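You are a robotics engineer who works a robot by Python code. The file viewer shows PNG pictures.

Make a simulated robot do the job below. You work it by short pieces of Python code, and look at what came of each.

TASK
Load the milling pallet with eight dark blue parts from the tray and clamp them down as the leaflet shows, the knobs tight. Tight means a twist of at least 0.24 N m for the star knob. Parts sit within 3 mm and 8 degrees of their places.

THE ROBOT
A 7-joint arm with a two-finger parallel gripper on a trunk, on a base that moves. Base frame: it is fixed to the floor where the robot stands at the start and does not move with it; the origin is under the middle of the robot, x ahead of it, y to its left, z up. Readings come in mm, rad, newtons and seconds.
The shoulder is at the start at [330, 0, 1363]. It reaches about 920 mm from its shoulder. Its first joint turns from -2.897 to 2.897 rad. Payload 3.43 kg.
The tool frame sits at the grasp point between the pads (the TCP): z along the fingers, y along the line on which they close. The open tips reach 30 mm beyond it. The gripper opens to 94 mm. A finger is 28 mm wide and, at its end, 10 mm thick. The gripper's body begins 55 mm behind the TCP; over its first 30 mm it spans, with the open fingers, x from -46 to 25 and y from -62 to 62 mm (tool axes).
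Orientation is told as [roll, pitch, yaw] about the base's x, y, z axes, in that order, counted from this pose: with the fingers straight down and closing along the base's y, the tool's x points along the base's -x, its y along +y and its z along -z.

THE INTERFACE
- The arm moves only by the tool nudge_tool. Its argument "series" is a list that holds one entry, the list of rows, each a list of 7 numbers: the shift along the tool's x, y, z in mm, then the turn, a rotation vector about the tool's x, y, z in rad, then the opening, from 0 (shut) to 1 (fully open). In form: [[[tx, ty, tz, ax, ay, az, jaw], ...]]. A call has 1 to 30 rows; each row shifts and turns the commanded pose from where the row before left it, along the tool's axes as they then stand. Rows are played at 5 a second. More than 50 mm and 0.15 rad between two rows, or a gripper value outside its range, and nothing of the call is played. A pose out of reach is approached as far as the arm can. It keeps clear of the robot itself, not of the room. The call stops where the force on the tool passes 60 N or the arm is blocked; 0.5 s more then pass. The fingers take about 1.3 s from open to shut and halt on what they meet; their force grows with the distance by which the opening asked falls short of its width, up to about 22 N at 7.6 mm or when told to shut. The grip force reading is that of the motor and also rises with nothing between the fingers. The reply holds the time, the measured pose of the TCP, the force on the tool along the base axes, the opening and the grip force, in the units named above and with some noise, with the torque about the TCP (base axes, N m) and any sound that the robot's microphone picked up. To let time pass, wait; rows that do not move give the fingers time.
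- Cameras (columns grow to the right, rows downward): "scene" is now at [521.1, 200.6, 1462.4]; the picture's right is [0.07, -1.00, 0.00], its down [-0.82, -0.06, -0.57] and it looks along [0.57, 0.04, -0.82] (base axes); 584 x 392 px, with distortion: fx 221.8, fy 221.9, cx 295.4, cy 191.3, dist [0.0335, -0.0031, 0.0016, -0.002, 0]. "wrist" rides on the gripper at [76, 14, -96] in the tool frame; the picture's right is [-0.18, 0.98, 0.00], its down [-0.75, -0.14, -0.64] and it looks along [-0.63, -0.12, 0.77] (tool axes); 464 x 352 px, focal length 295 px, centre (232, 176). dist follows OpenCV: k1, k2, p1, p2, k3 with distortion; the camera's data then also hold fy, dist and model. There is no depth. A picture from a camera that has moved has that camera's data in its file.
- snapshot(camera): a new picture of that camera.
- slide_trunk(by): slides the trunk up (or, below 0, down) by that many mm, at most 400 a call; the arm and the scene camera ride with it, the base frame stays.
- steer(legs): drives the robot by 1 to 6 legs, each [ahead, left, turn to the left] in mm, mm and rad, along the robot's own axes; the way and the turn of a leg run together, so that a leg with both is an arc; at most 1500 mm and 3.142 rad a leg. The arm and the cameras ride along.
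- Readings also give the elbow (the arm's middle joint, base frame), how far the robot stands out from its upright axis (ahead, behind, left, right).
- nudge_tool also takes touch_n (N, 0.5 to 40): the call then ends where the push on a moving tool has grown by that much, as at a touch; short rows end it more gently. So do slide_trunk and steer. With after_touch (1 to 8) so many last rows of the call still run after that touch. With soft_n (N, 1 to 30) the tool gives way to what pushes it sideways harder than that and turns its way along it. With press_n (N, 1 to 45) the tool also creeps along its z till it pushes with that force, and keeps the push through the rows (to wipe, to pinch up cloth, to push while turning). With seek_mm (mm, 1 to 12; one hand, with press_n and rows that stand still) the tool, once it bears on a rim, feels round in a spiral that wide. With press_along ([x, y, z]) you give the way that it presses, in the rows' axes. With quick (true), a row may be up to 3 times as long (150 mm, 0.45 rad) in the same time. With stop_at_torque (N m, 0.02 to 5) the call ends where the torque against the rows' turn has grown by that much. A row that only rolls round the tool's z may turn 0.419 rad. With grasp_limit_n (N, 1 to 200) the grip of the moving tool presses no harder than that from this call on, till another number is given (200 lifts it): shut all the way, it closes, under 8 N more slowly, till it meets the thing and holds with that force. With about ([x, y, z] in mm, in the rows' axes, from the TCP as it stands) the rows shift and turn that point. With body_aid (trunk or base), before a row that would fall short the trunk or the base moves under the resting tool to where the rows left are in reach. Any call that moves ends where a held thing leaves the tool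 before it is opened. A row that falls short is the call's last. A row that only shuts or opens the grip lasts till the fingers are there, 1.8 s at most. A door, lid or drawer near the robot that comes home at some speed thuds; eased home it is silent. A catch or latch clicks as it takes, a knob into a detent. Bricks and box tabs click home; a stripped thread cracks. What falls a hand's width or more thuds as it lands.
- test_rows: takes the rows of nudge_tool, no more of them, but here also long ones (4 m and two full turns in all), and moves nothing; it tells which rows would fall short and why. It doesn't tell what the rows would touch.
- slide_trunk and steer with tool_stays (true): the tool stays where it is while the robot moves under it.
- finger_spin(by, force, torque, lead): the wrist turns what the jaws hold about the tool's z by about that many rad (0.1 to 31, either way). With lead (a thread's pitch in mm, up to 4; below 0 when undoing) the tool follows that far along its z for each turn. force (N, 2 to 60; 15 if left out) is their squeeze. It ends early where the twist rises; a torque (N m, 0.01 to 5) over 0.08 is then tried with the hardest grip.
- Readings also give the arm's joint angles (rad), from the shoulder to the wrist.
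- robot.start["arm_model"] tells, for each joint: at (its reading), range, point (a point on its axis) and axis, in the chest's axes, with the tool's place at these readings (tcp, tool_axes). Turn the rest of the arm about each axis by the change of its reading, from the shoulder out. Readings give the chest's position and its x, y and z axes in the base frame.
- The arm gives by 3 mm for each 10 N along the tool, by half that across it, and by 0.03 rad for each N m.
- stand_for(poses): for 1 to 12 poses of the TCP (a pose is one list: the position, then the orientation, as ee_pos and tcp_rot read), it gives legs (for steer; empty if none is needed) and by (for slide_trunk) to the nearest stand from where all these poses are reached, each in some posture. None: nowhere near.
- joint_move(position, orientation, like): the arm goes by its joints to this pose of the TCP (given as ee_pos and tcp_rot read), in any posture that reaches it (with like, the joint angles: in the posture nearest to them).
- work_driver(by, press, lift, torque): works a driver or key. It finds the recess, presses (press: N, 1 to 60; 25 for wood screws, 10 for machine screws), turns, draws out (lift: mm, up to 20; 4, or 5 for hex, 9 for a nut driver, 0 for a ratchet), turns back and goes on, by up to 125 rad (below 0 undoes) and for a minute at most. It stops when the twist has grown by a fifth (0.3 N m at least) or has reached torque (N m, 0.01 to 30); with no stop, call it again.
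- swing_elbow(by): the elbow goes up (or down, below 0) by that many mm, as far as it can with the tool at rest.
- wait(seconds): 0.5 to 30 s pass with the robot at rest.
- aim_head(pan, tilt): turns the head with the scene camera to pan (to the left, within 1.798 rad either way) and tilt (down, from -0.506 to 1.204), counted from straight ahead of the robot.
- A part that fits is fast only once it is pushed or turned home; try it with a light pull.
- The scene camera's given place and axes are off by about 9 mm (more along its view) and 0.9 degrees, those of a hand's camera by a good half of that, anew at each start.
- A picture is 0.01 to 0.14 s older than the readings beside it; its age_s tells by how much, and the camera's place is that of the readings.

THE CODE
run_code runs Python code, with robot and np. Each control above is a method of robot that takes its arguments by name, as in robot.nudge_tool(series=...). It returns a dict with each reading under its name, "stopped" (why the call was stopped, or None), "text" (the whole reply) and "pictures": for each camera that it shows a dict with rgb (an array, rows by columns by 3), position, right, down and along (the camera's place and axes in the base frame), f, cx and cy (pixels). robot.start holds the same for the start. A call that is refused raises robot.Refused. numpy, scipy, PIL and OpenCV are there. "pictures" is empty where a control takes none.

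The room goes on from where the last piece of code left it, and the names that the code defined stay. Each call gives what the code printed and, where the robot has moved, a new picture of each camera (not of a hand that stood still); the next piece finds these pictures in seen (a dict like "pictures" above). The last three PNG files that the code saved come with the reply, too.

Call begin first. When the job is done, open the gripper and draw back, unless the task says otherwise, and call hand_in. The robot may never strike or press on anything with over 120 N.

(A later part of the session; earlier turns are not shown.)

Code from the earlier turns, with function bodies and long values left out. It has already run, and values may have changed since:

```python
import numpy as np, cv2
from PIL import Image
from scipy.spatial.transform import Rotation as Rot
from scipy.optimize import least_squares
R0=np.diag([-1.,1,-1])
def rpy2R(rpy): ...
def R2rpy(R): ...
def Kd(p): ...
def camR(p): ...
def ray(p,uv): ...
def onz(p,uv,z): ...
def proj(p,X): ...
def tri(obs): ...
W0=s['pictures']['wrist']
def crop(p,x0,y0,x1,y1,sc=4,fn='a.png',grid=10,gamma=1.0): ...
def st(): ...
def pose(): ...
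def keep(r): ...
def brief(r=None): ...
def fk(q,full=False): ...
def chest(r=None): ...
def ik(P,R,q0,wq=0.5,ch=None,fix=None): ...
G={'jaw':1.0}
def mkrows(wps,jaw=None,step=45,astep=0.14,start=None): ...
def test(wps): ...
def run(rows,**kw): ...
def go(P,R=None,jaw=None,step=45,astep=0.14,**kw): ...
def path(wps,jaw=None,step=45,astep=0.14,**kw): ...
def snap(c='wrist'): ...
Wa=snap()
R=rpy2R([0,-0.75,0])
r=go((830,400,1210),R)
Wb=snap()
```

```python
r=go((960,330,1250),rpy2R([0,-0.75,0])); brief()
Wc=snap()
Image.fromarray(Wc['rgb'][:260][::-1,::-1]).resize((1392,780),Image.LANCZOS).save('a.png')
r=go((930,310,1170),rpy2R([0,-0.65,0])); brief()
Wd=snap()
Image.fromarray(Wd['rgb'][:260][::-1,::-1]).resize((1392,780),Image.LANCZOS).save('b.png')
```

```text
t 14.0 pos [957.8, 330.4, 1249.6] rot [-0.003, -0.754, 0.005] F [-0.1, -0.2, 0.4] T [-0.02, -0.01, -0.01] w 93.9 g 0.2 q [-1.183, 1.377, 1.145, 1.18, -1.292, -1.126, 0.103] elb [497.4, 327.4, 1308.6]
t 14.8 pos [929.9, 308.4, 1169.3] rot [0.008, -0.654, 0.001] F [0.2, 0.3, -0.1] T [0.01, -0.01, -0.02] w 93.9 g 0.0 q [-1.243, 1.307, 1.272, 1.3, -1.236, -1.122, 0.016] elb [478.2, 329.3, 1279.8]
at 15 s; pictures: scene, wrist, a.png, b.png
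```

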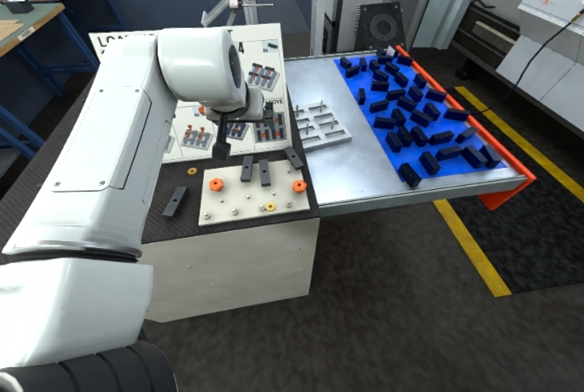

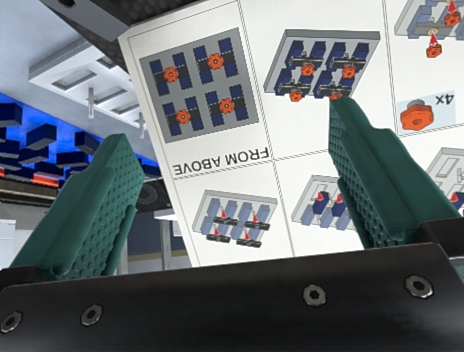

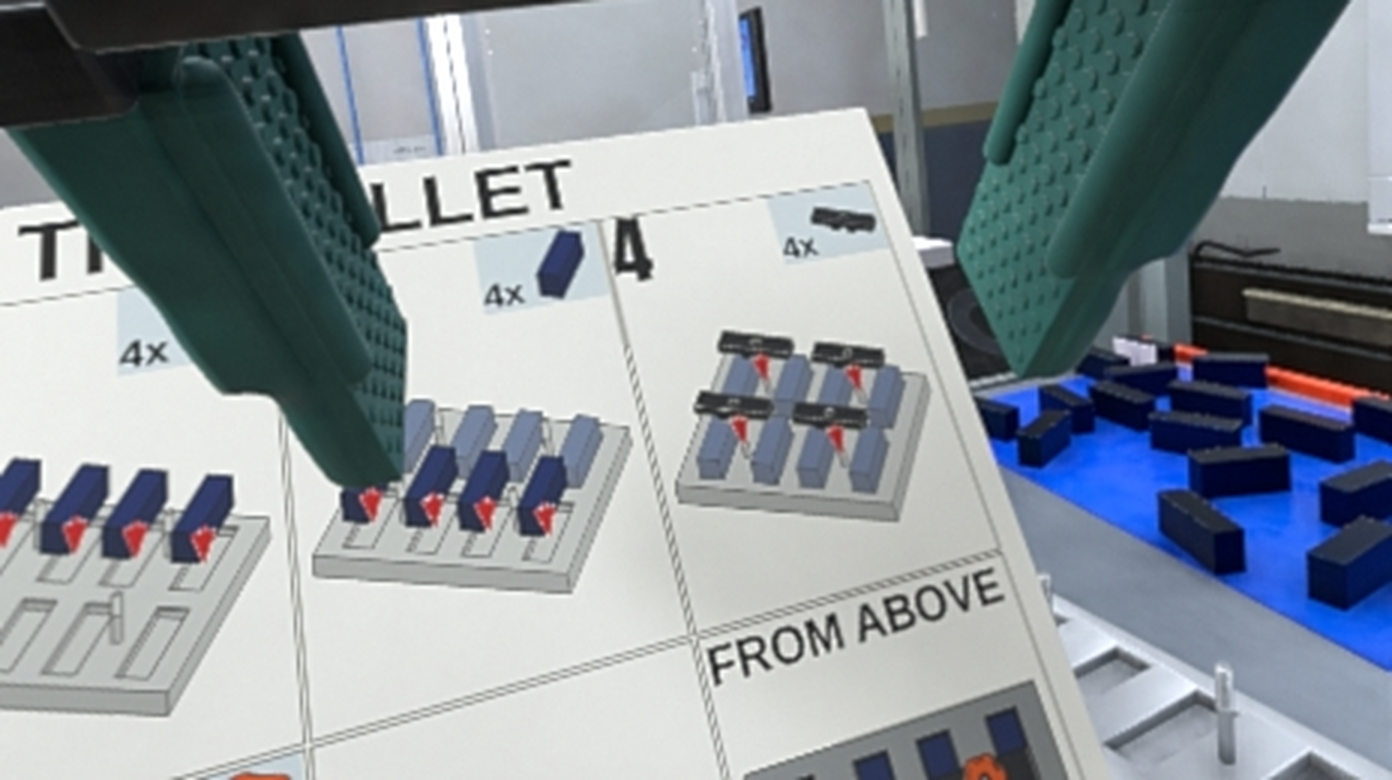

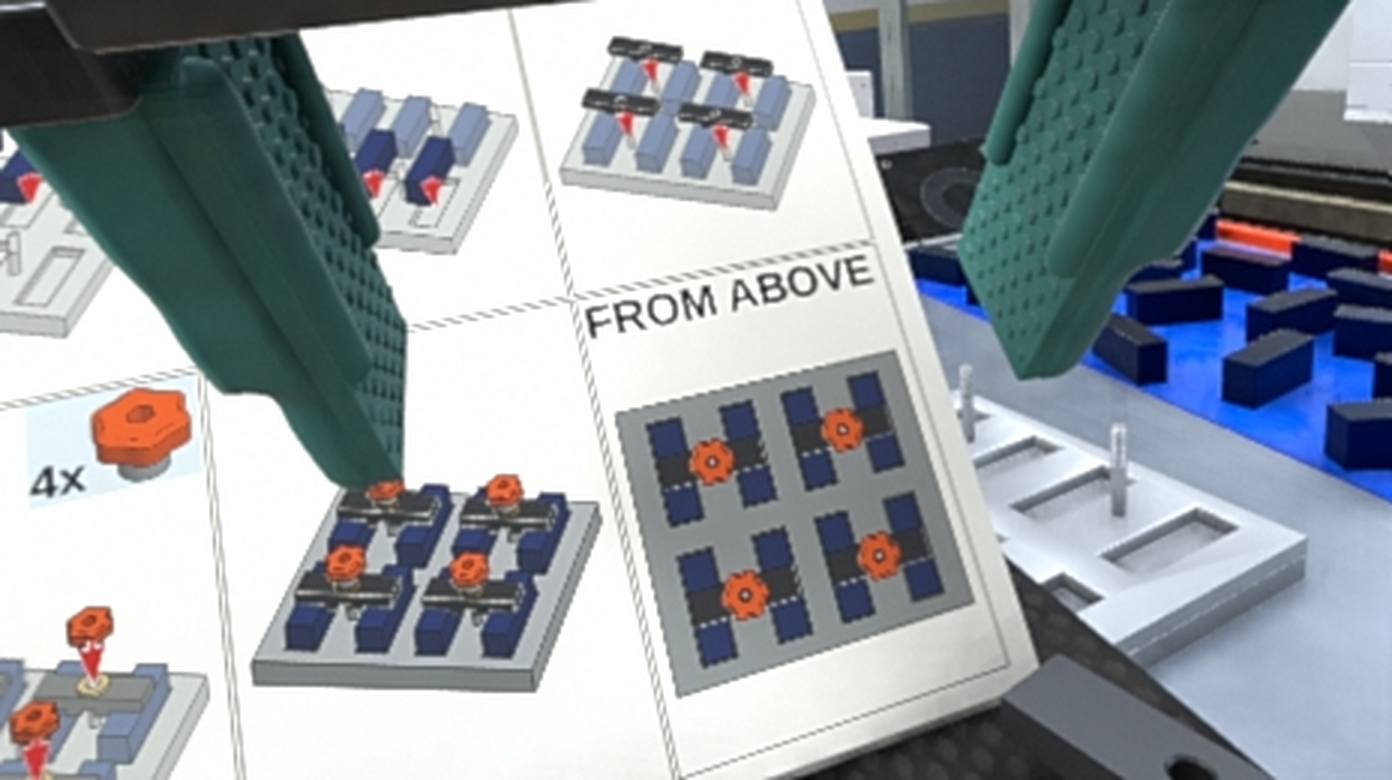

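```python
def Ry(yaw,pitch=0,roll=0): return Rot.from_euler('z',yaw).as_matrix()@rpy2R([roll,pitch,0])
go((800,300,1170),R0)
views=[]
plan=[((800,300,1130),Ry(0)),((850,260,1120),Ry(0)),((850,380,1120),Ry(0)),((830,330,1130),Ry(0.7)),((830,300,1130),Ry(-0.7)),((830,300,1140),Ry(-1.4)),((830,320,1180),Ry(0,-0.3))]
for P,R in plan:
    print(test([(P,R)]))
```

```text
every row is in reach
every row is in reach
every row is in reach
every row is in reach
every row is in reach
every row is in reach
every row is in reach
at 16 s; pictures: scene, wrist
```

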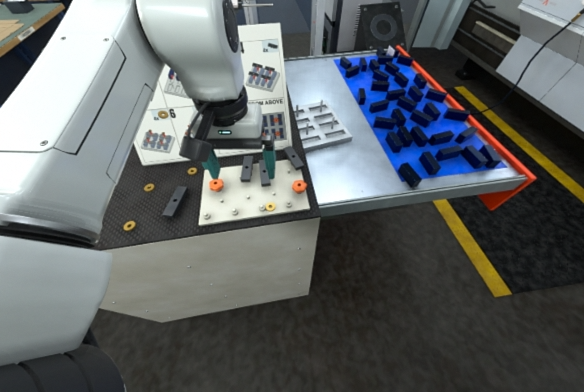

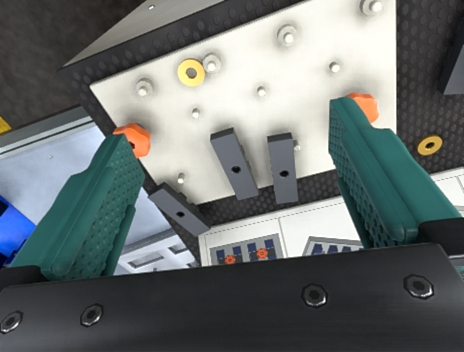

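```python
We=snap()
print(tri([(We,(191,72)),(Wa,(175,177)),(W0,(212,194))]))
print(tri([(We,(236,169)),(Wa,(214,243)),(W0,(236,236))]))
print(tri([(We,(285,171)),(Wa,(254,247)),(W0,(262,238))]))
print(tri([(We,(62,68)),(Wa,(70,166)),(W0,(145,187))]))
print(tri([(We,(430,146)),(W0,(341.5,223))]))
```

```text
(array([ 809.032,  262.081, 1020.188]), [array([-1.2, -0.2]), array([ 0.9, -0.1]), array([0.1, 0.1])])
(array([ 906.451,  283.831, 1035.959]), [array([-0.1, -0.6]), array([1.7, 0.7]), array([-1.1, -0.1])])
(array([ 912.802,  331.23 , 1042.846]), [array([-0.3, -0.3]), array([1.8, 0.3]), array([-1.,  0.])])
(array([790.912, 142.809, 997.44 ]), [array([-1.2, -0.7]), array([1.6, 0.4]), array([-0.3, -0. ])])
(array([ 932.689,  483.895, 1013.854]), [array([0.3, 0.3]), array([-0.2, -0.2])])
at 16 s; pictures: none, as the robot has not moved
```

```python
def still(n=2): return keep(robot.nudge_tool(series=[[[0,0,0,0,0,0,G['jaw']]]*n]))
def settle():
    keep(robot.wait(seconds=0.5))
for P,R in plan:
    go(P,R); settle(); views.append(snap()); brief()
def sheet(ps,cols=2,sc=1.5,fn='a.png',h=260):
    ims=[cv2.resize((p['rgb'] if isinstance(p,dict) else p)[:h],None,fx=sc,fy=sc,interpolation=cv2.INTER_CUBIC) for p in ps]
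    while len(ims)%cols: ims.append(np.zeros_like(ims[0]))
    Image.fromarray(np.vstack([np.hstack(ims[i:i+cols]) for i in range(0,len(ims),cols)])).save(fn)
sheet(views[:4],fn='a.png');sheet(views[4:],fn='b.png')
```

```text
t 17.3 pos [800.1, 299.6, 1127.7] rot [0.0, 0.007, -0.003] F [1.4, 0.6, 0.1] T [0.01, -0.02, 0.0] w 93.9 g 0.0 q [-1.262, 1.356, 1.351, 1.33, -1.307, -1.733, -0.021] elb [477.1, 338.2, 1289.6]
t 18.6 pos [850.6, 259.5, 1121.0] rot [-0.002, -0.006, -0.001] F [-0.1, 0.9, 0.4] T [0.06, -0.01, 0.02] w 93.9 g 0.0 q [-1.107, 1.349, 1.332, 1.216, -1.279, -1.709, -0.059] elb [524.7, 307.6, 1290.5]
t 20.1 pos [847.9, 378.3, 1120.9] rot [0.002, 0.0, 0.005] F [0.7, 0.5, -0.3] T [-0.01, -0.01, 0.0] w 93.9 g 0.1 q [-1.121, 1.393, 1.299, 0.878, -1.257, -1.66, 0.276] elb [521.1, 315.0, 1307.8]
t 22.1 pos [831.5, 331.4, 1129.8] rot [0.002, 0.004, 0.696] F [-0.3, 0.6, 0.2] T [-0.03, -0.01, 0.0] w 93.9 g 0.2 q [-1.175, 1.363, 1.299, 1.112, -1.262, -1.719, -0.581] elb [503.9, 322.6, 1298.4]
t 25.1 pos [831.0, 300.8, 1130.3] rot [0.0, 0.003, -0.699] F [0.5, -0.7, 0.4] T [0.0, 0.0, -0.02] w 93.9 g 0.0 q [-1.182, 1.405, 1.379, 1.201, -1.344, -1.689, 0.71] elb [502.5, 326.5, 1306.6]
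t 27.2 pos [830.7, 301.4, 1140.5] rot [0.004, -0.001, -1.4] F [-0.5, -0.4, -0.3] T [0.0, 0.0, 0.0] w 93.9 g 0.1 q [-1.189, 1.422, 1.391, 1.211, -1.37, -1.681, 1.403] elb [502.3, 325.5, 1318.2]
t 30.5 pos [829.8, 319.3, 1180.4] rot [-0.005, -0.3, 0.002] F [-0.9, 1.0, -1.0] T [-0.01, -0.01, 0.01] w 93.9 g 0.0 q [-1.335, 1.353, 1.236, 1.405, -1.295, -1.555, 0.005] elb [448.6, 347.9, 1295.7]
at 30 s; pictures: scene, wrist, a.png, b.png
```

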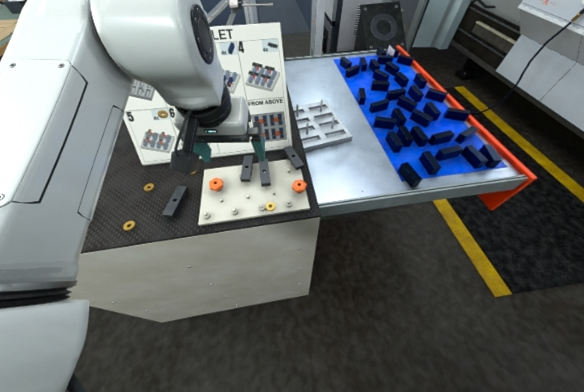

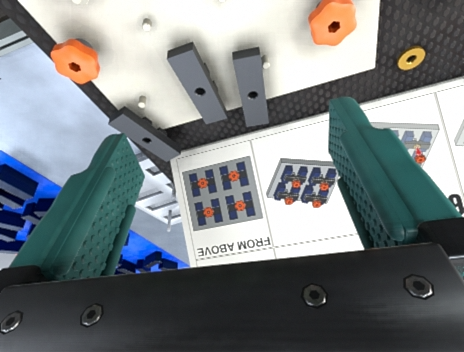

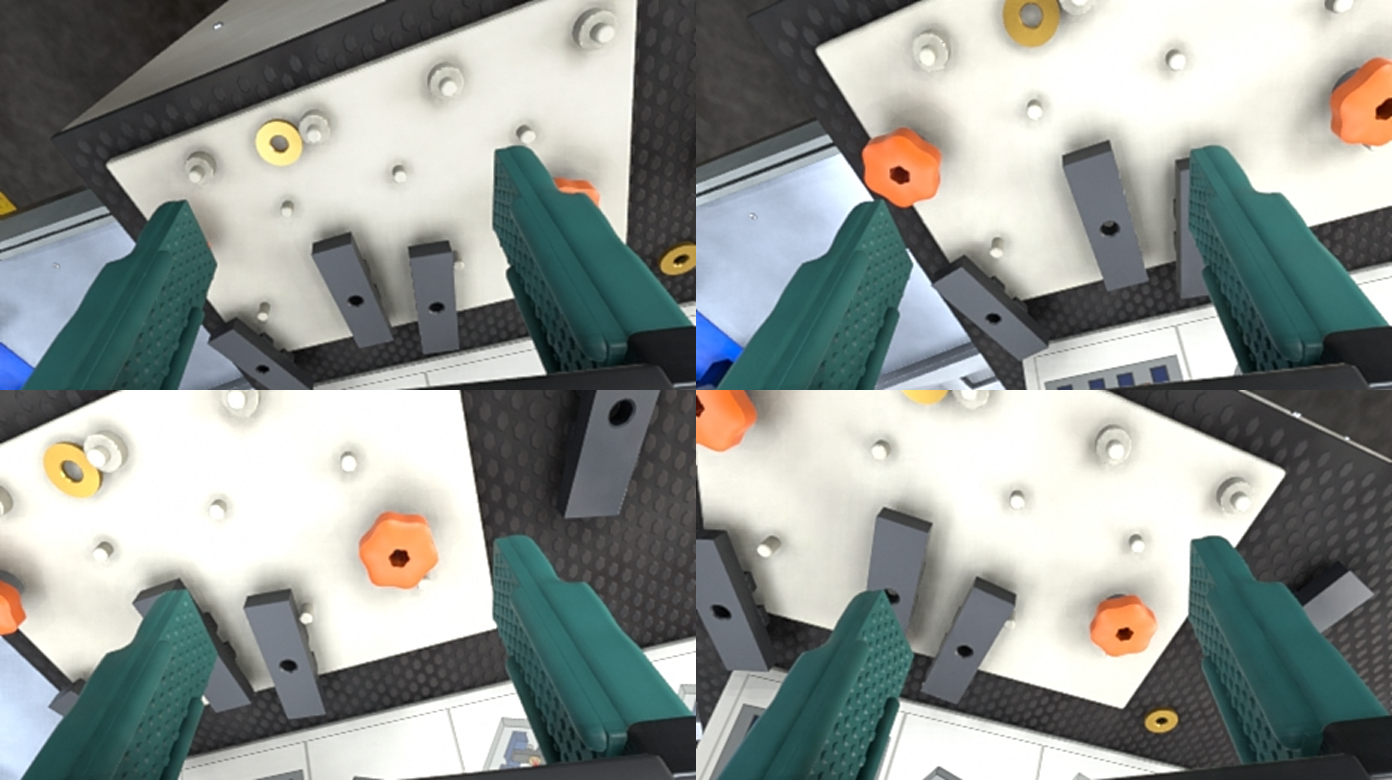

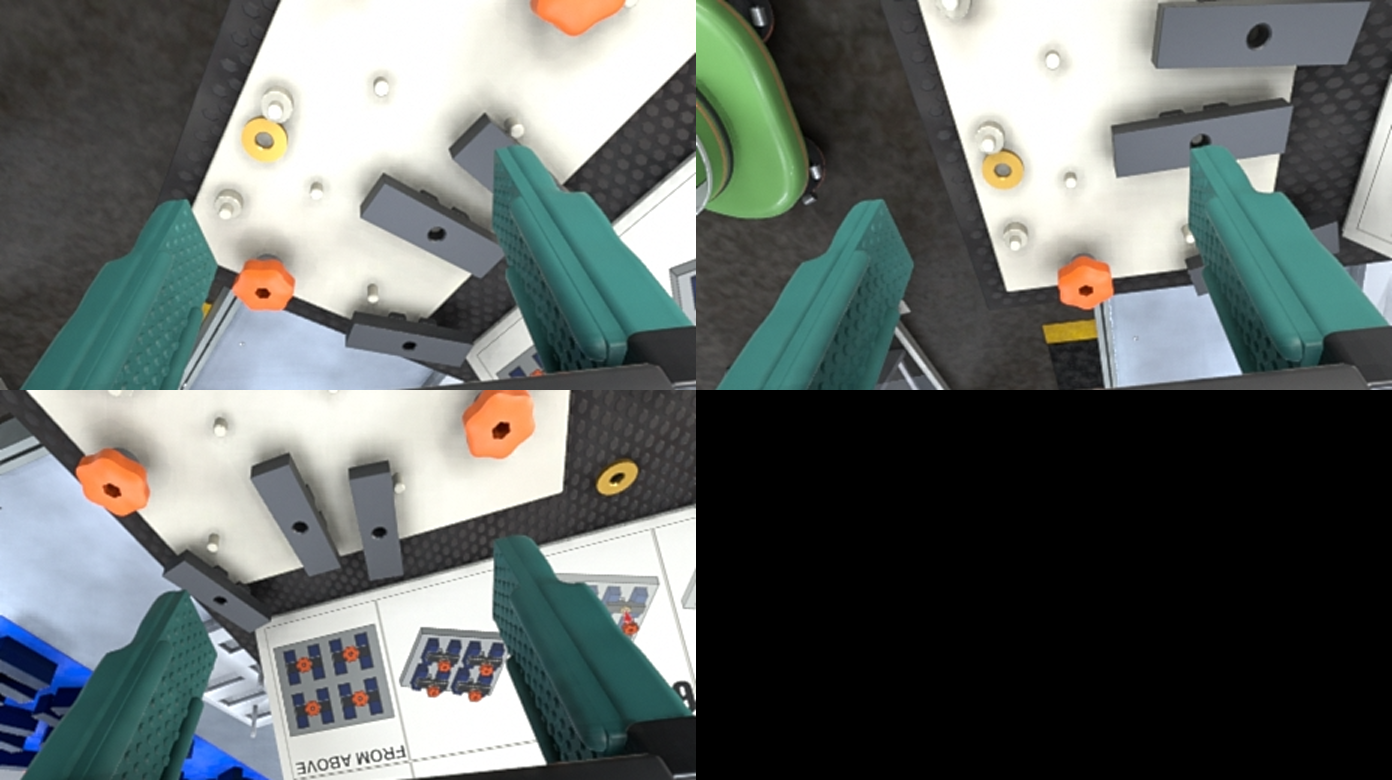

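```python
allv=[Wa,We]+views
for p in allv:
    t=p['R'].T@(p['position']-p['P']); M=p['R'].T@camR(p)
    print(t, Rot.from_matrix(M).as_rotvec())
def blob(p,uv,kind,rad=14):
    im=p['rgb'].astype(float); H,W=im.shape[:2]
    u,v=int(round(uv[0])),int(round(uv[1]))
    if not(6<u<W-6 and 6<v<H-6): return None
    x0,y0,x1,y1=max(0,u-rad),max(0,v-rad),min(W,u+rad+1),min(H,v+rad+1)
    sub=cv2.resize(im[y0:y1,x0:x1],None,fx=4,fy=4,interpolation=cv2.INTER_CUBIC)
    Rr,Gg,B=sub[...,0],sub[...,1],sub[...,2]
    if kind=='washer': f=np.minimum(Rr,Gg*1.2)-B; m=f>0.5*np.percentile(f,97)
    elif kind=='hex':
        f=Rr; m=f<0.5*(np.median(f)+f.min())+10
    elif kind=='hole':
        f=sub.mean(2); m=f<0.5*(np.median(f)+f.min())
    n,lab,stt,cen=cv2.connectedComponentsWithStats(m.astype(np.uint8))
    best=None
    for i in range(1,n):
        x,y,w,h,a=stt[i]
        if a<100 or x==0 or y==0 or x+w==m.shape[1] or y+h==m.shape[0]: continue
        cs,_=cv2.findContours((lab==i).astype(np.uint8),cv2.RETR_EXTERNAL,cv2.CHAIN_APPROX_NONE)
        hull=cv2.convexHull(cs[0]); mm=cv2.moments(hull); c=np.array([mm['m10'],mm['m01']])/mm['m00']
        c=(c+.5)/4-.5+[x0,y0]; d=np.linalg.norm(c-uv)
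        if best is None or d<best[0]: best=(d,c)
    return None if best is None else best[1]
feats={'wA':('washer',(809,262,1020)),'wB':('washer',(932.7,484,1014)),
 's2':('hole',(906.5,284,1038)),'s1':('hole',(912.8,331,1040))}
X,e=tri([(views[1],((899-696)/1.5,175/1.5)),(views[4],(262/1.5,293/1.5)),(views[6],(112/1.5,100/1.5))]);print(X,e);feats['k2']=('hex',X)
X,e=tri([(views[2],(399/1.5,168/1.5)),(views[3],((1124-696)/1.5,244/1.5)),(views[6],(501/1.5,40/1.5))]);print(X,e);feats['k1']=('hex',X)
X,e=tri([(views[1],((993-696)/1.5,318/1.5)),(views[4],(409/1.5,345/1.5)),(views[6],(220/1.5,210/1.5))]);print(X,e);feats['s3']=('hole',X)
obs=[];vis=[]
for i,p in enumerate(allv):
    im=cv2.resize(p['rgb'],None,fx=1,fy=1).copy()
    for k,(kind,X) in feats.items():
        uv=proj(p,np.array(X,float)); d=np.linalg.norm(np.array(X)-p['position'])
        c=blob(p,uv,kind,rad=int((22 if kind=='washer' else 10)*295/d+3))
        if c is not None and np.linalg.norm(c-uv)<7:
            obs.append((i,k,c)); cv2.drawMarker(im,(int(round(c[0])),int(round(c[1]))),(0,255,0),cv2.MARKER_CROSS,5,1); print(i,k,c,c-uv)
    vis.append(im)
sheet(vis,cols=3,sc=1.1)
```

```text
[ 77.289  12.802 -97.528] [-0.505 -0.611  1.675]
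[ 76.452  13.473 -96.443] [-0.507 -0.609  1.676]
[ 76.921  14.871 -96.264] [-0.505 -0.61   1.676]
[ 76.438  16.23  -96.693] [-0.503 -0.607  1.677]
[ 78.227  14.983 -96.07 ] [-0.507 -0.607  1.676]
[ 76.18   14.911 -96.666] [-0.507 -0.61   1.678]
[ 77.215  14.896 -96.669] [-0.506 -0.609  1.676]
[ 76.127  13.836 -96.222] [-0.506 -0.611  1.676]
[ 76.998  17.022 -96.549] [-0.507 -0.608  1.677]
[ 854.611  196.432 1043.504] [array([ 0.9, -1.3]), array([ 0.8, -0.4]), array([-1.6,  1.1])]
[ 864.291  399.382 1042.15 ] [array([0.9, 0.6]), array([ 1. , -1.2]), array([-1.1,  1.3])]
[ 958.828  210.438 1035.807] [array([ 0.7, -0.7]), array([ 0.6, -0. ]), array([-1.1,  0.3])]
0 wA [174.288 176.453] [-1.539 -0.329]
0 s2 [213.802 243.959] [-2.004 -1.165]
0 s1 [254.45  247.088] [-1.006  1.749]
0 k1 [310.616 212.444] [-3.24   0.674]
1 wA [190.953  71.89 ] [1.281 0.16 ]
1 wB [429.287 144.881] [-1.216 -1.456]
1 s2 [235.705 169.167] [-0.381 -0.487]
1 s1 [283.805 173.246] [-0.297  4.365]
1 s3 [180.059 213.885] [-0.939  1.17 ]
2 wA [185.749  94.764] [ 1.752 -2.074]
2 s2 [236.894 199.99 ] [-0.195 -2.953]
2 s1 [290.775 204.356] [-0.45   1.844]
2 k2 [119.945 175.835] [ 2.234 -0.95 ]
2 s3 [174.771 245.548] [-1.184 -0.747]
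3 s2 [275.602 152.189] [-0.368 -1.454]
3 s1 [343.377 159.074] [2.356 6.57 ]
3 k2 [135.452 116.381] [-0.77   1.028]
3 s3 [197.934 211.754] [-0.775  0.417]
4 wA [47.211 53.229] [ 4.462 -1.496]
4 s1 [192.008 183.279] [5.328 3.202]
4 k1 [265.839 111.591] [-1.044 -0.987]
5 wB [309.823 220.198] [ 0.626 -0.645]
5 s2 [130.331 137.457] [ 3.311 -0.214]
5 s1 [178.821 173.702] [-2.6    4.756]
5 k1 [285.261 162.225] [-1.102  0.734]
5 s3 [ 16.323 147.582] [1.243 0.546]
6 wA [175.642  92.821] [ 0.139 -2.534]
6 s2 [290.764 155.884] [-0.749 -2.428]
6 k2 [174.828 194.994] [-0.654  0.06 ]
6 s3 [272.414 230.085] [-0.875  0.086]
7 wA [204.132 113.032] [-2.049 -2.053]
7 s2 [335.829  94.126] [-1.854 -3.698]
7 k2 [259.56 193.14] [-0.855  0.53 ]
8 wB [411.073  58.184] [ 2.136 -3.531]
8 s2 [199.807  90.928] [ 2.113 -2.983]
8 s1 [252.584  94.355] [2.992 2.496]
8 k2 [74.43  66.629] [ 1.371 -1.162]
8 k1 [333.676  26.422] [ 0.808 -1.504]
8 s3 [146.413 139.734] [ 0.821 -0.604]
at 30 s; pictures: a.png
```

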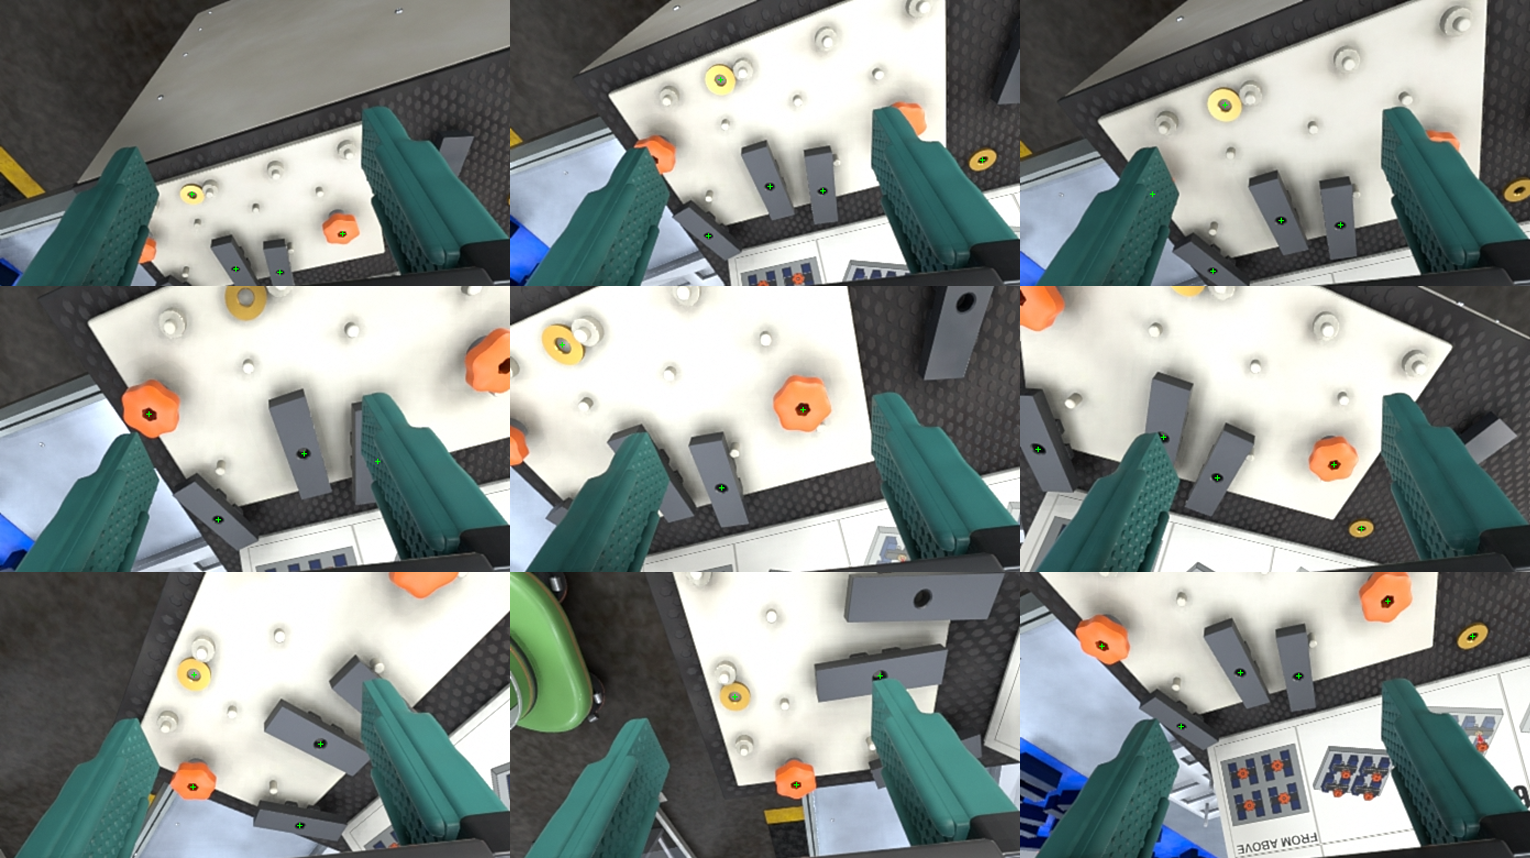

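```python
for i in range(5):
    r=keep(robot.wait(seconds=0.5)); p=snap(); c,C=chest(); 
    print(r['ee_pos'],r['tcp_rot'],p['position'],p['along'],r['chest position'],C@fk(r['joint angles'])[0]+c)
r=robot.snapshot(camera='wrist'); print(r['text'], r.keys())
for i in range(3):
    r=still(); p=snap(); print(r['ee_pos'],r['tcp_rot'],p['position'],p['along'])
```

```text
[829.9, 319.2, 1180.2] [-0.005, -0.3, 0.002] [ 727.8  336.5 1249.7] [ 0.83  -0.119 -0.545] [329.6, -0.3, 1362.3] [ 828.643  319.188 1181.256]
[829.8, 319.2, 1180.2] [-0.005, -0.3, 0.002] [ 727.8  336.5 1249.6] [ 0.83  -0.119 -0.546] [329.6, -0.3, 1362.3] [ 828.643  319.188 1181.256]
[829.8, 319.2, 1180.2] [-0.005, -0.3, 0.002] [ 727.8  336.5 1249.7] [ 0.83  -0.119 -0.546] [329.6, -0.3, 1362.3] [ 828.643  319.188 1181.256]
[829.8, 319.2, 1180.2] [-0.005, -0.3, 0.002] [ 727.8  336.5 1249.7] [ 0.83  -0.119 -0.546] [329.6, -0.3, 1362.3] [ 828.643  319.188 1181.256]
[829.8, 319.2, 1180.2] [-0.005, -0.3, 0.002] [ 727.8  336.5 1249.7] [ 0.83  -0.119 -0.546] [329.6, -0.3, 1362.3] [ 828.643  319.188 1181.256]
taken dict_keys(['stopped', 'text', 'taken', 'pictures'])
[829.8, 319.2, 1180.2] [-0.005, -0.3, 0.002] [ 727.8  336.5 1249.7] [ 0.83  -0.119 -0.546]
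[829.8, 319.2, 1180.2] [-0.005, -0.3, 0.002] [ 727.8  336.5 1249.7] [ 0.83  -0.119 -0.546]
[829.8, 319.2, 1180.2] [-0.005, -0.3, 0.002] [ 727.8  336.5 1249.7] [ 0.83  -0.119 -0.546]
at 35 s; pictures: scene, wrist
```

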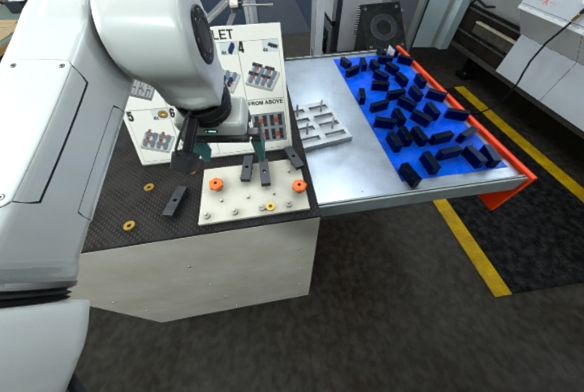

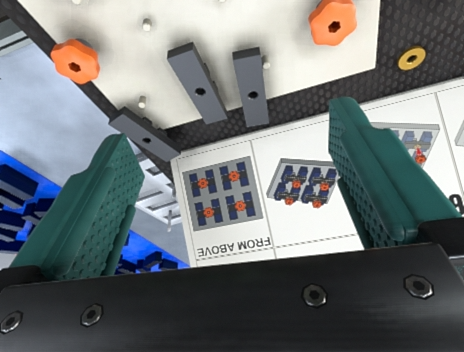

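```python
bad={(2,'k2'),(3,'s1'),(5,'s2'),(7,'s2')}
obs2=[o for o in obs if (o[0],o[1]) not in bad and o[0]>1]
obs2+=[(7,'s1',blob(allv[7],np.array([375.,23]),'hole',16))]
# plate corners, read by hand (sheet px /1.5)
keys=list(feats)
T0=np.array([76.,14,-96]); M0=Rot.from_rotvec([-0.506,-0.609,1.676]).as_matrix()
def campose(p,x,mode):
    if mode=='cam':
        Rc=camR(p); return p['position']+Rc@x[:3], Rc@Rot.from_rotvec(x[3:6]).as_matrix()
    Rc=p['R']@M0; return p['P']+p['R']@T0+Rc@x[:3], Rc@Rot.from_rotvec(x[3:6]).as_matrix()
def fit(mode,freef=False):
    def f(x):
        res=[]
        for i,k,c in obs2:
            o,Rc=campose(allv[i],x,mode); j=keys.index(k); Xc=Rc.T@(x[7+3*j:10+3*j]-o)
            res+=list((295.1+x[6])*Xc[:2]/Xc[2]+[231.5,175.5]-c)
        return np.r_[res,x[:3]/10,x[3:6]/0.02,x[6]/(5 if freef else 0.01)]
    x0=np.r_[np.zeros(7),np.concatenate([feats[k][1] for k in keys])]
    so=least_squares(f,x0); e=so.fun[:-7].reshape(-1,2)
    cov=np.linalg.inv(so.jac.T@so.jac)
    print(mode,'rms',np.sqrt((e**2).mean()),so.x[:7],'sd',np.sqrt(np.diag(cov))[:7]*np.sqrt((e**2).mean())); print(so.x[7:].reshape(-1,3))
    return so,e
for m in('cam','ee'):
    for ff in (False,True): so,e=fit(m,ff)
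```

```text
cam rms 0.39062591471390307 [ 3.087 -3.549  1.259  0.001 -0.006 -0.011 -0.   ] sd [0.572 0.589 0.579 0.003 0.003 0.001 0.004]
[[ 808.387  263.976 1013.448]
 [ 930.678  487.579 1006.097]
 [ 907.584  286.188 1029.019]
 [ 922.108  333.801 1028.965]
 [ 855.928  196.044 1037.723]
 [ 863.353  401.114 1036.34 ]
 [ 961.918  210.362 1029.401]]
cam rms 0.38973300675744194 [ 3.071 -3.604  1.681  0.001 -0.006 -0.011 -0.473] sd [0.571 0.61  1.418 0.003 0.003 0.002 1.451]
[[ 808.388  263.975 1013.324]
 [ 930.698  487.658 1005.964]
 [ 907.592  286.184 1028.899]
 [ 922.079  333.795 1028.89 ]
 [ 855.922  196.047 1037.63 ]
 [ 863.344  401.104 1036.266]
 [ 961.95   210.324 1029.273]]
ee rms 0.45033131050949904 [ 3.156 -3.522  0.184 -0.001 -0.01   0.006 -0.   ] sd [0.663 0.679 0.664 0.003 0.003 0.002 0.005]
[[ 808.604  263.822 1013.369]
 [ 930.016  482.05  1012.029]
 [ 908.458  283.724 1029.462]
 [ 924.395  331.866 1028.255]
 [ 855.459  193.776 1036.761]
 [ 865.197  399.49  1037.541]
 [ 959.681  208.18  1030.746]]
ee rms 0.450209374938266 [ 3.15  -3.543  0.351 -0.001 -0.01   0.006 -0.187] sd [0.664 0.704 1.643 0.003 0.003 0.002 1.682]
[[ 808.604  263.822 1013.321]
 [ 930.026  482.079 1011.976]
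 [ 908.462  283.723 1029.416]
 [ 924.383  331.864 1028.226]
 [ 855.457  193.778 1036.725]
 [ 865.195  399.487 1037.511]
 [ 959.695  208.164 1030.694]]
at 35 s; pictures: none, as the robot has not moved
```

```python
p=views[5]
for uv,z in [((84,113),50),((73,120),150),((50,15),50),((30,20),200),((50,143),200)]: print(uv,onz(p,uv,z))
go((760,300,1160),R0); settle()
fing=[]
for j in (1.0,0.75,0.5,0.3,0.15,0.0):
    G['jaw']=j; still(3); settle(); p=snap(); fing.append(p); print(j,p['w'])
sheet(fing,cols=2,sc=1.6,h=280)
G['jaw']=1.0; still(2); brief()
```

```text
(84, 113) [ 168.337 -241.729   50.   ]
(73, 120) [ 167.932 -220.637  150.   ]
(50, 15) [177.62  148.384  50.   ]
(30, 20) [191.101 164.344 200.   ]
(50, 143) [  63.355 -299.314  200.   ]
1.0 93.9
0.75 71.0
0.5 46.9
0.3 28.0
0.15 14.1
0.0 0.0
t 48.3 pos [758.1, 299.8, 1160.0] rot [0.005, -0.001, 0.0] F [0.3, -0.5, 0.7] T [0.02, 0.01, -0.03] w 93.9 g 0.0 q [-1.375, 1.4, 1.36, 1.496, -1.377, -1.763, -0.084] elb [436.9, 352.2, 1308.0]
at 48 s; pictures: scene, wrist, a.png
```

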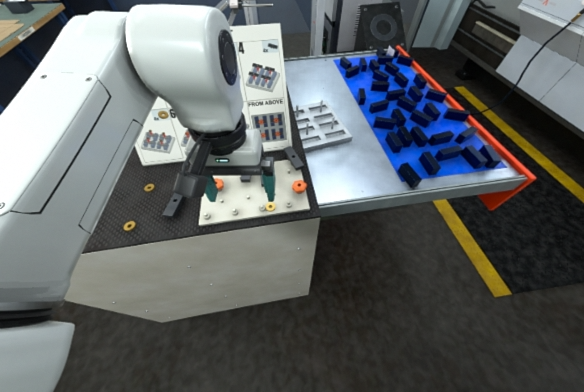

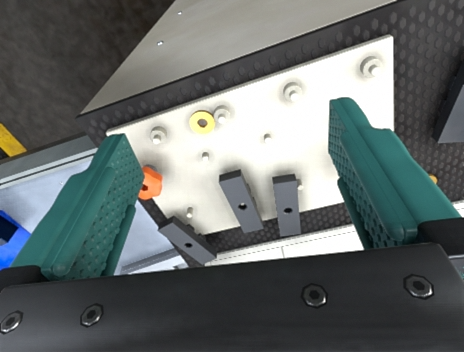

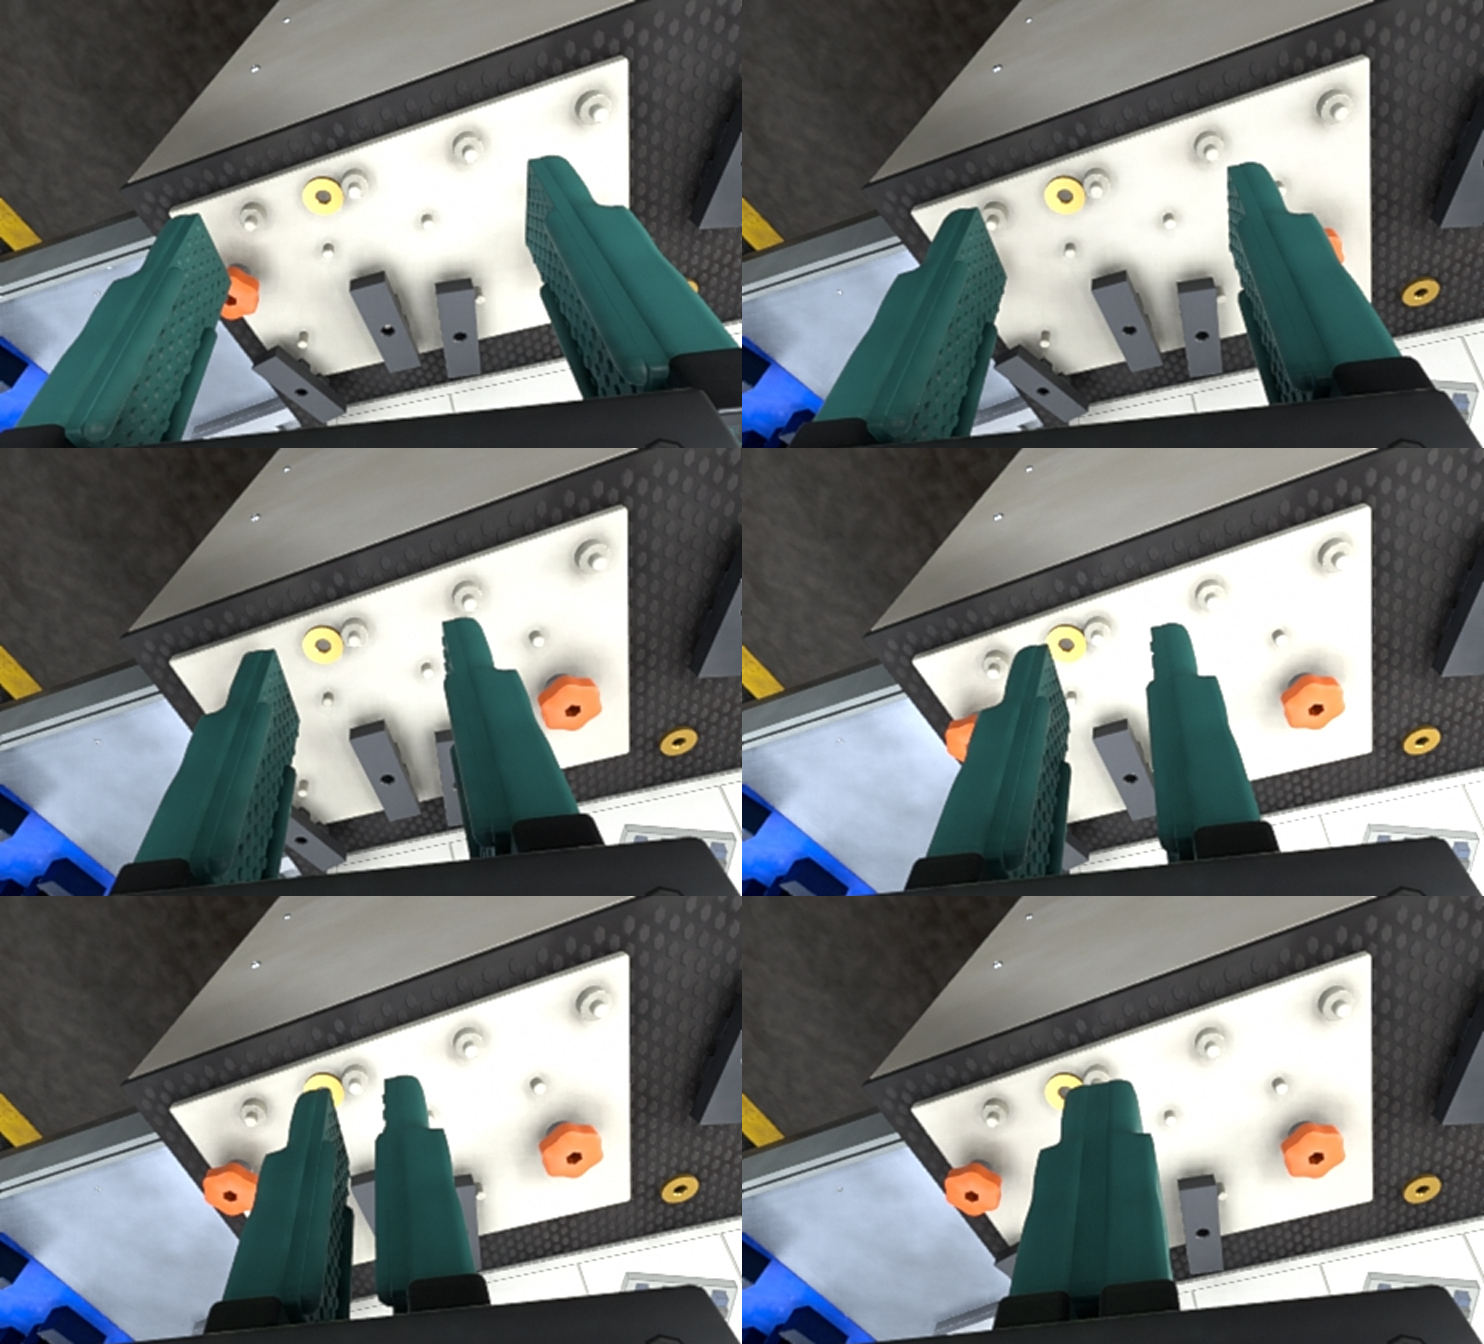

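```python
so,e=fit('cam'); xc=so.x[:6]
Tc=T0+M0@xc[:3]; Mc=M0@Rot.from_rotvec(xc[3:6]).as_matrix()
def tproj(X,T=None,M=None):
    T=Tc if T is None else T; M=Mc if M is None else M
    Xc=(np.array(X,float)-T)@M; return 295.1*Xc[...,:2]/Xc[...,2:]+[231.5,175.5]
print(Tc)
outs=[]
for p in (fing[0],fing[1]):
  row=[]
  for sg,(x0,y0) in ((-1,(85,120) if p is fing[0] else (110,115)),(1,(310,85) if p is fing[0] else (285,85))):
    im=crop(p,x0,y0,x0+80,y0+80,8,None,gamma=0.7)
    for x in(-14,14):
        u=tproj([x,sg*p['w']/2,30]); print(sg,x,u); cv2.drawMarker(im,tuple(int(a) for a in (u-[x0,y0]+.5)*8),(255,0,0),cv2.MARKER_CROSS,9,1)
    row.append(im)
  outs.append(np.hstack(row))
Image.fromarray(np.vstack(outs)).save('a.png')
```

```text
cam rms 0.39062591471390307 [ 3.087 -3.549  1.259  0.001 -0.006 -0.011 -0.   ] sd [0.572 0.589 0.579 0.003 0.003 0.001 0.004]
[[ 808.387  263.976 1013.448]
 [ 930.678  487.579 1006.097]
 [ 907.584  286.188 1029.019]
 [ 922.108  333.801 1028.965]
 [ 855.928  196.044 1037.723]
 [ 863.353  401.114 1036.34 ]
 [ 961.918  210.362 1029.401]]
[ 77.313  17.386 -92.756]
-1 -14 [147.41  173.136]
-1 14 [126.551 128.832]
1 -14 [325.006 148.598]
1 14 [326.287  97.028]
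-1 -14 [167.668 170.337]
-1 14 [149.138 125.236]
1 -14 [301.871 151.795]
1 14 [300.045 101.207]
at 48 s; pictures: a.png
```

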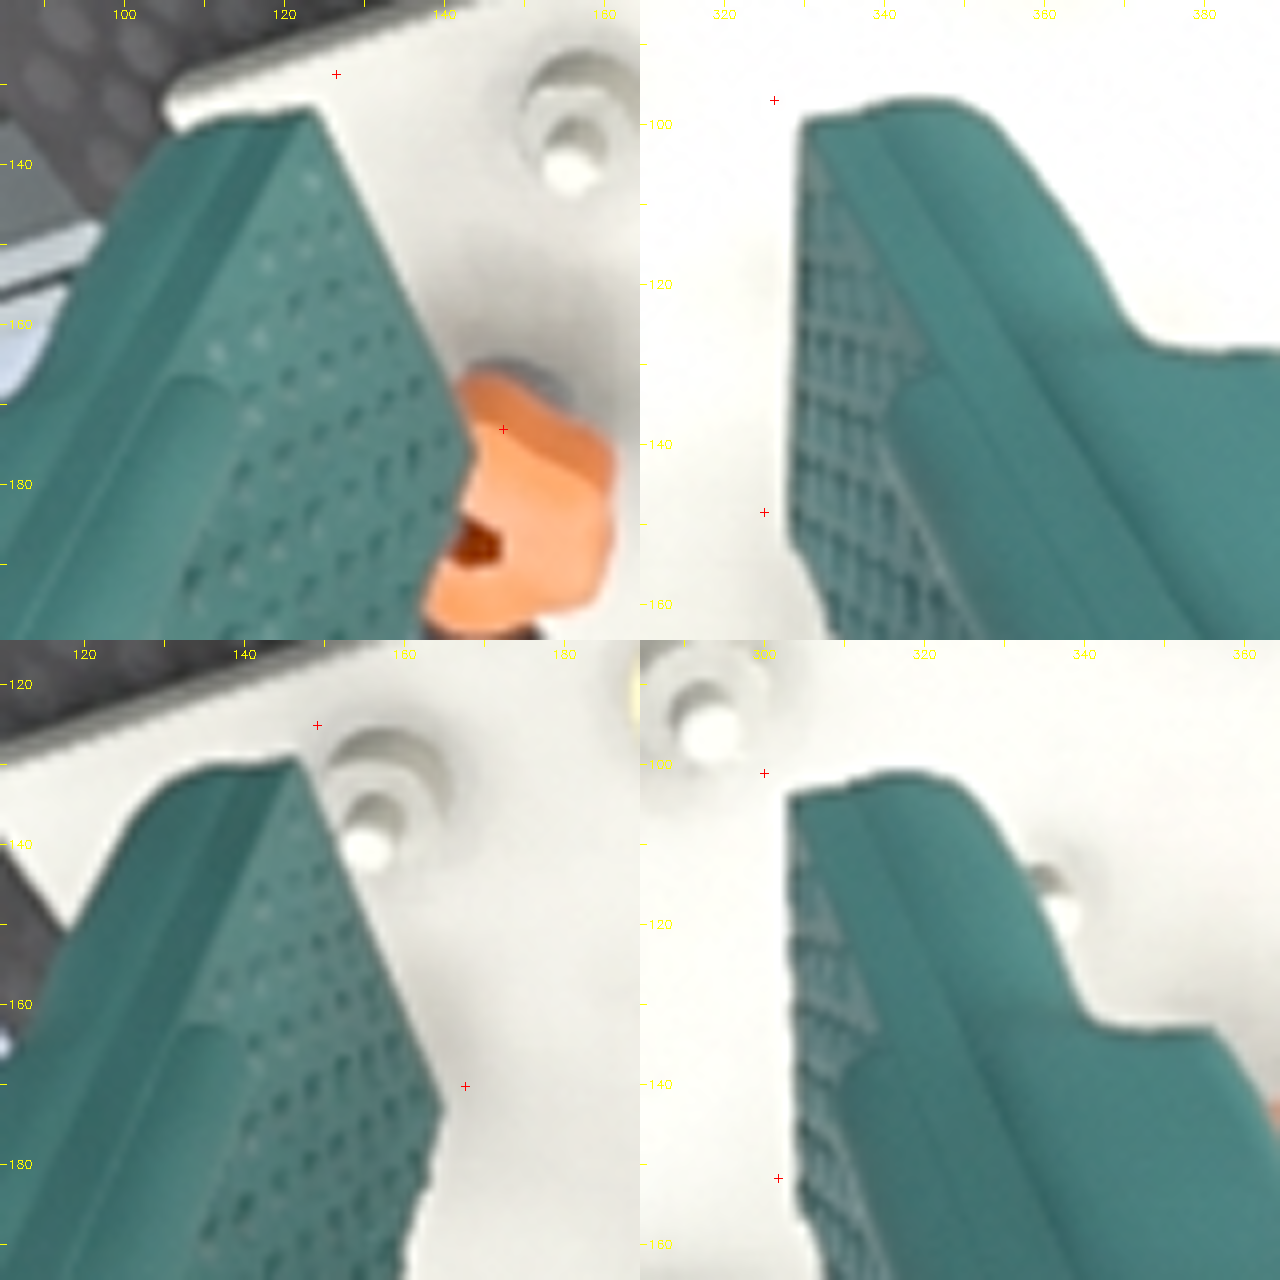

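```python
print(test([((760,-100,1140),R0)]))
go((760,-100,1140),R0); settle(); brief()
P=(780,-100,1140)
q,e,er,pts=ik(P,R0,np.array([0.9,1.4,-1.5,2.0,1.5,-1.6,1.0]),fix={2:-1.5}); print(q,e,er,pts[3])
```

```text
every row is in reach
t 51.1 pos [760.5, -99.0, 1142.2] rot [-0.002, 0.001, 0.003] F [-0.4, -0.4, -0.6] T [0.01, -0.02, -0.02] w 93.9 g 0.0 q [-0.686, 1.377, 1.44, 1.806, -1.412, -1.738, -1.096] elb [636.3, 202.3, 1297.8]
[ 1.142  1.377 -1.5    2.151  1.446 -1.735  0.992] 0.0003330781808144971 7.062906283192254e-07 [ 516.73  -316.702 1295.842]
at 51 s; pictures: scene, wrist
```

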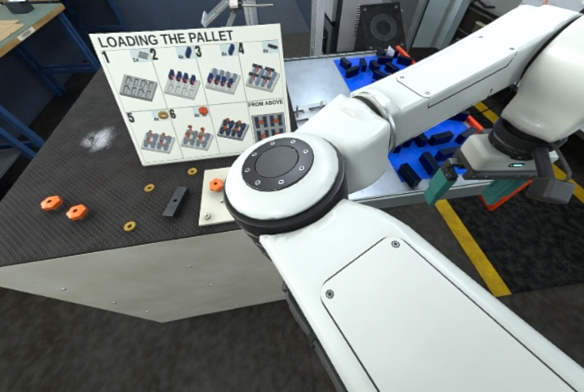

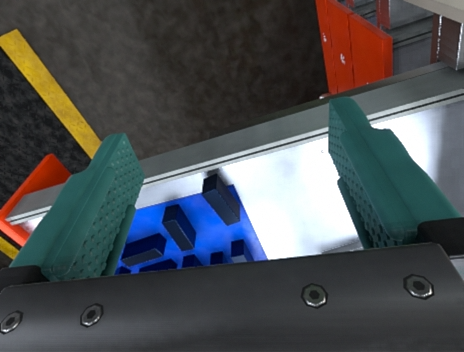

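```python
go((740,-160,1150),R0)
P=(740,-170,1150)
q,e,er,pts=ik(P,R0,np.array([0.9,1.4,-1.5,2.0,1.5,-1.6,1.0]),fix={2:-1.5}); print(q,e,er,pts[3])
try:
    r=keep(robot.joint_move(position=list(P),orientation=[0,0,0],like=q.tolist())); print(r['text'])
except robot.Refused as ex: print('refused',ex)
```

```text
[ 1.346  1.416 -1.5    2.212  1.488 -1.72   0.855] 0.0004637988739587353 9.119392356209138e-07 [ 449.095 -348.885 1309.339]
refused it found no way there; nothing moved
at 52 s; pictures: scene, wrist
```

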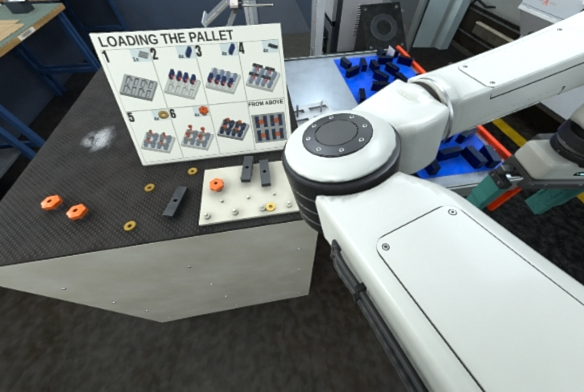

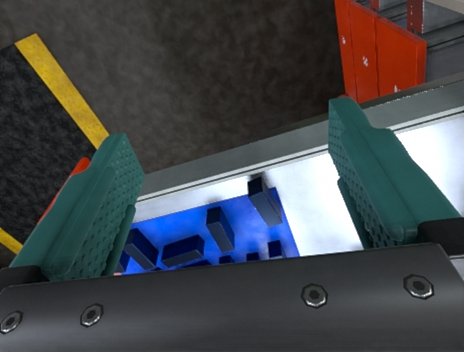

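```python
Pp=np.array([900,-170,1170.]);Rp=rpy2R([0,-0.8,0])
print(test([(Pp,Rp)])); go(Pp,Rp); settle(); brief()
q=np.array(st()['joint angles']); seq=[]
for q3 in (0.8,0.4,0,-0.4,-0.8,-1.2):
    q,e,er,pts=ik(Pp,Rp,q,wq=0.3,fix={2:q3}); print(q,round(e,1),round(er,3),pts[3]); seq.append(q)
```

```text
every row is in reach
t 54.0 pos [899.6, -169.5, 1167.8] rot [0.007, -0.792, -0.01] F [0.7, -0.3, 0.1] T [-0.01, 0.02, -0.04] w 93.9 g 0.0 q [-0.518, 1.48, 1.504, 1.815, -0.735, -1.435, -1.304] elb [671.4, 150.7, 1333.4]
[-0.334  0.802  0.8    1.92  -0.19  -1.766 -0.618] 0.0 0.0 [ 608.477   68.048 1124.619]
[-0.068  0.624  0.4    1.965  0.023 -1.785 -0.341] 0.0 0.0 [ 575.642    2.07  1082.724]
[ 0.242  0.551  0.     1.997  0.176 -1.76  -0.137] 0.0 0.0 [ 550.234  -54.281 1067.377]
[ 0.566  0.553 -0.4    2.022  0.303 -1.711  0.041] 0.0 0.0 [ 527.834 -107.83  1066.275]
[ 0.88   0.633 -0.8    2.046  0.43  -1.626  0.233] 0.0 0.0 [ 504.581 -168.024 1079.996]
[ 1.152  0.836 -1.2    2.071  0.57  -1.465  0.484] 0.0 0.0 [ 478.114 -245.513 1125.047]
at 54 s; pictures: scene, wrist
```

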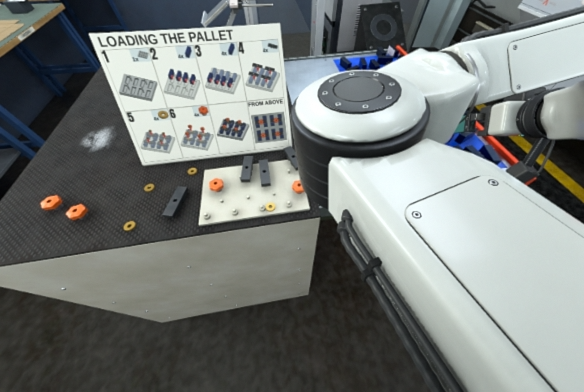

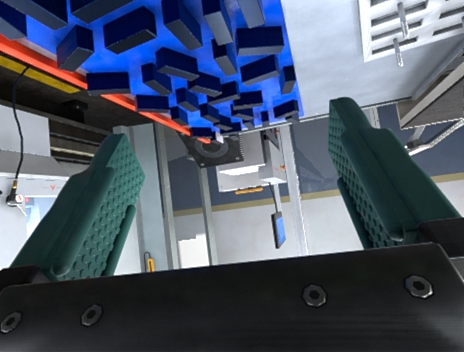

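```python
for q in (seq[0],seq[2],seq[4],seq[5]):
    try:
        r=keep(robot.joint_move(position=Pp.tolist(),orientation=[0,-0.8,0],like=q.tolist())); brief()
    except robot.Refused as ex: print('refused',ex); break
```

```text
t 55.6 pos [898.6, -170.4, 1169.9] rot [-0.006, -0.799, 0.001] F [0.3, 0.3, 0.1] T [0.03, -0.02, 0.03] w 93.9 g 0.1 q [-0.471, 1.038, 1.096, 1.874, -0.414, -1.681, -0.892] elb [637.7, 123.6, 1190.4]
t 56.1 pos [898.9, -170.3, 1169.5] rot [-0.006, -0.799, 0.001] F [-0.2, 0.1, -0.1] T [0.02, 0.0, 0.01] w 93.9 g 0.0 q [-0.473, 1.04, 1.1, 1.874, -0.412, -1.679, -0.894] elb [637.7, 123.6, 1190.4]
t 63.1 pos [900.5, -170.0, 1169.1] rot [0.002, -0.799, 0.001] F [0.2, -0.5, 1.7] T [-0.06, 0.02, -0.02] w 93.9 g 0.1 q [1.288, 1.618, -1.911, 2.077, 0.651, -0.803, 1.237] elb [465.0, -347.9, 1377.6]
t 64.0 pos [900.5, -170.1, 1169.3] rot [0.002, -0.797, 0.003] F [-0.6, -0.3, -0.3] T [0.0, -0.02, 0.02] w 93.9 g 0.0 q [1.299, 1.559, -1.873, 2.075, 0.658, -0.848, 1.175] elb [464.5, -346.9, 1360.1]
at 64 s; pictures: scene, wrist
```

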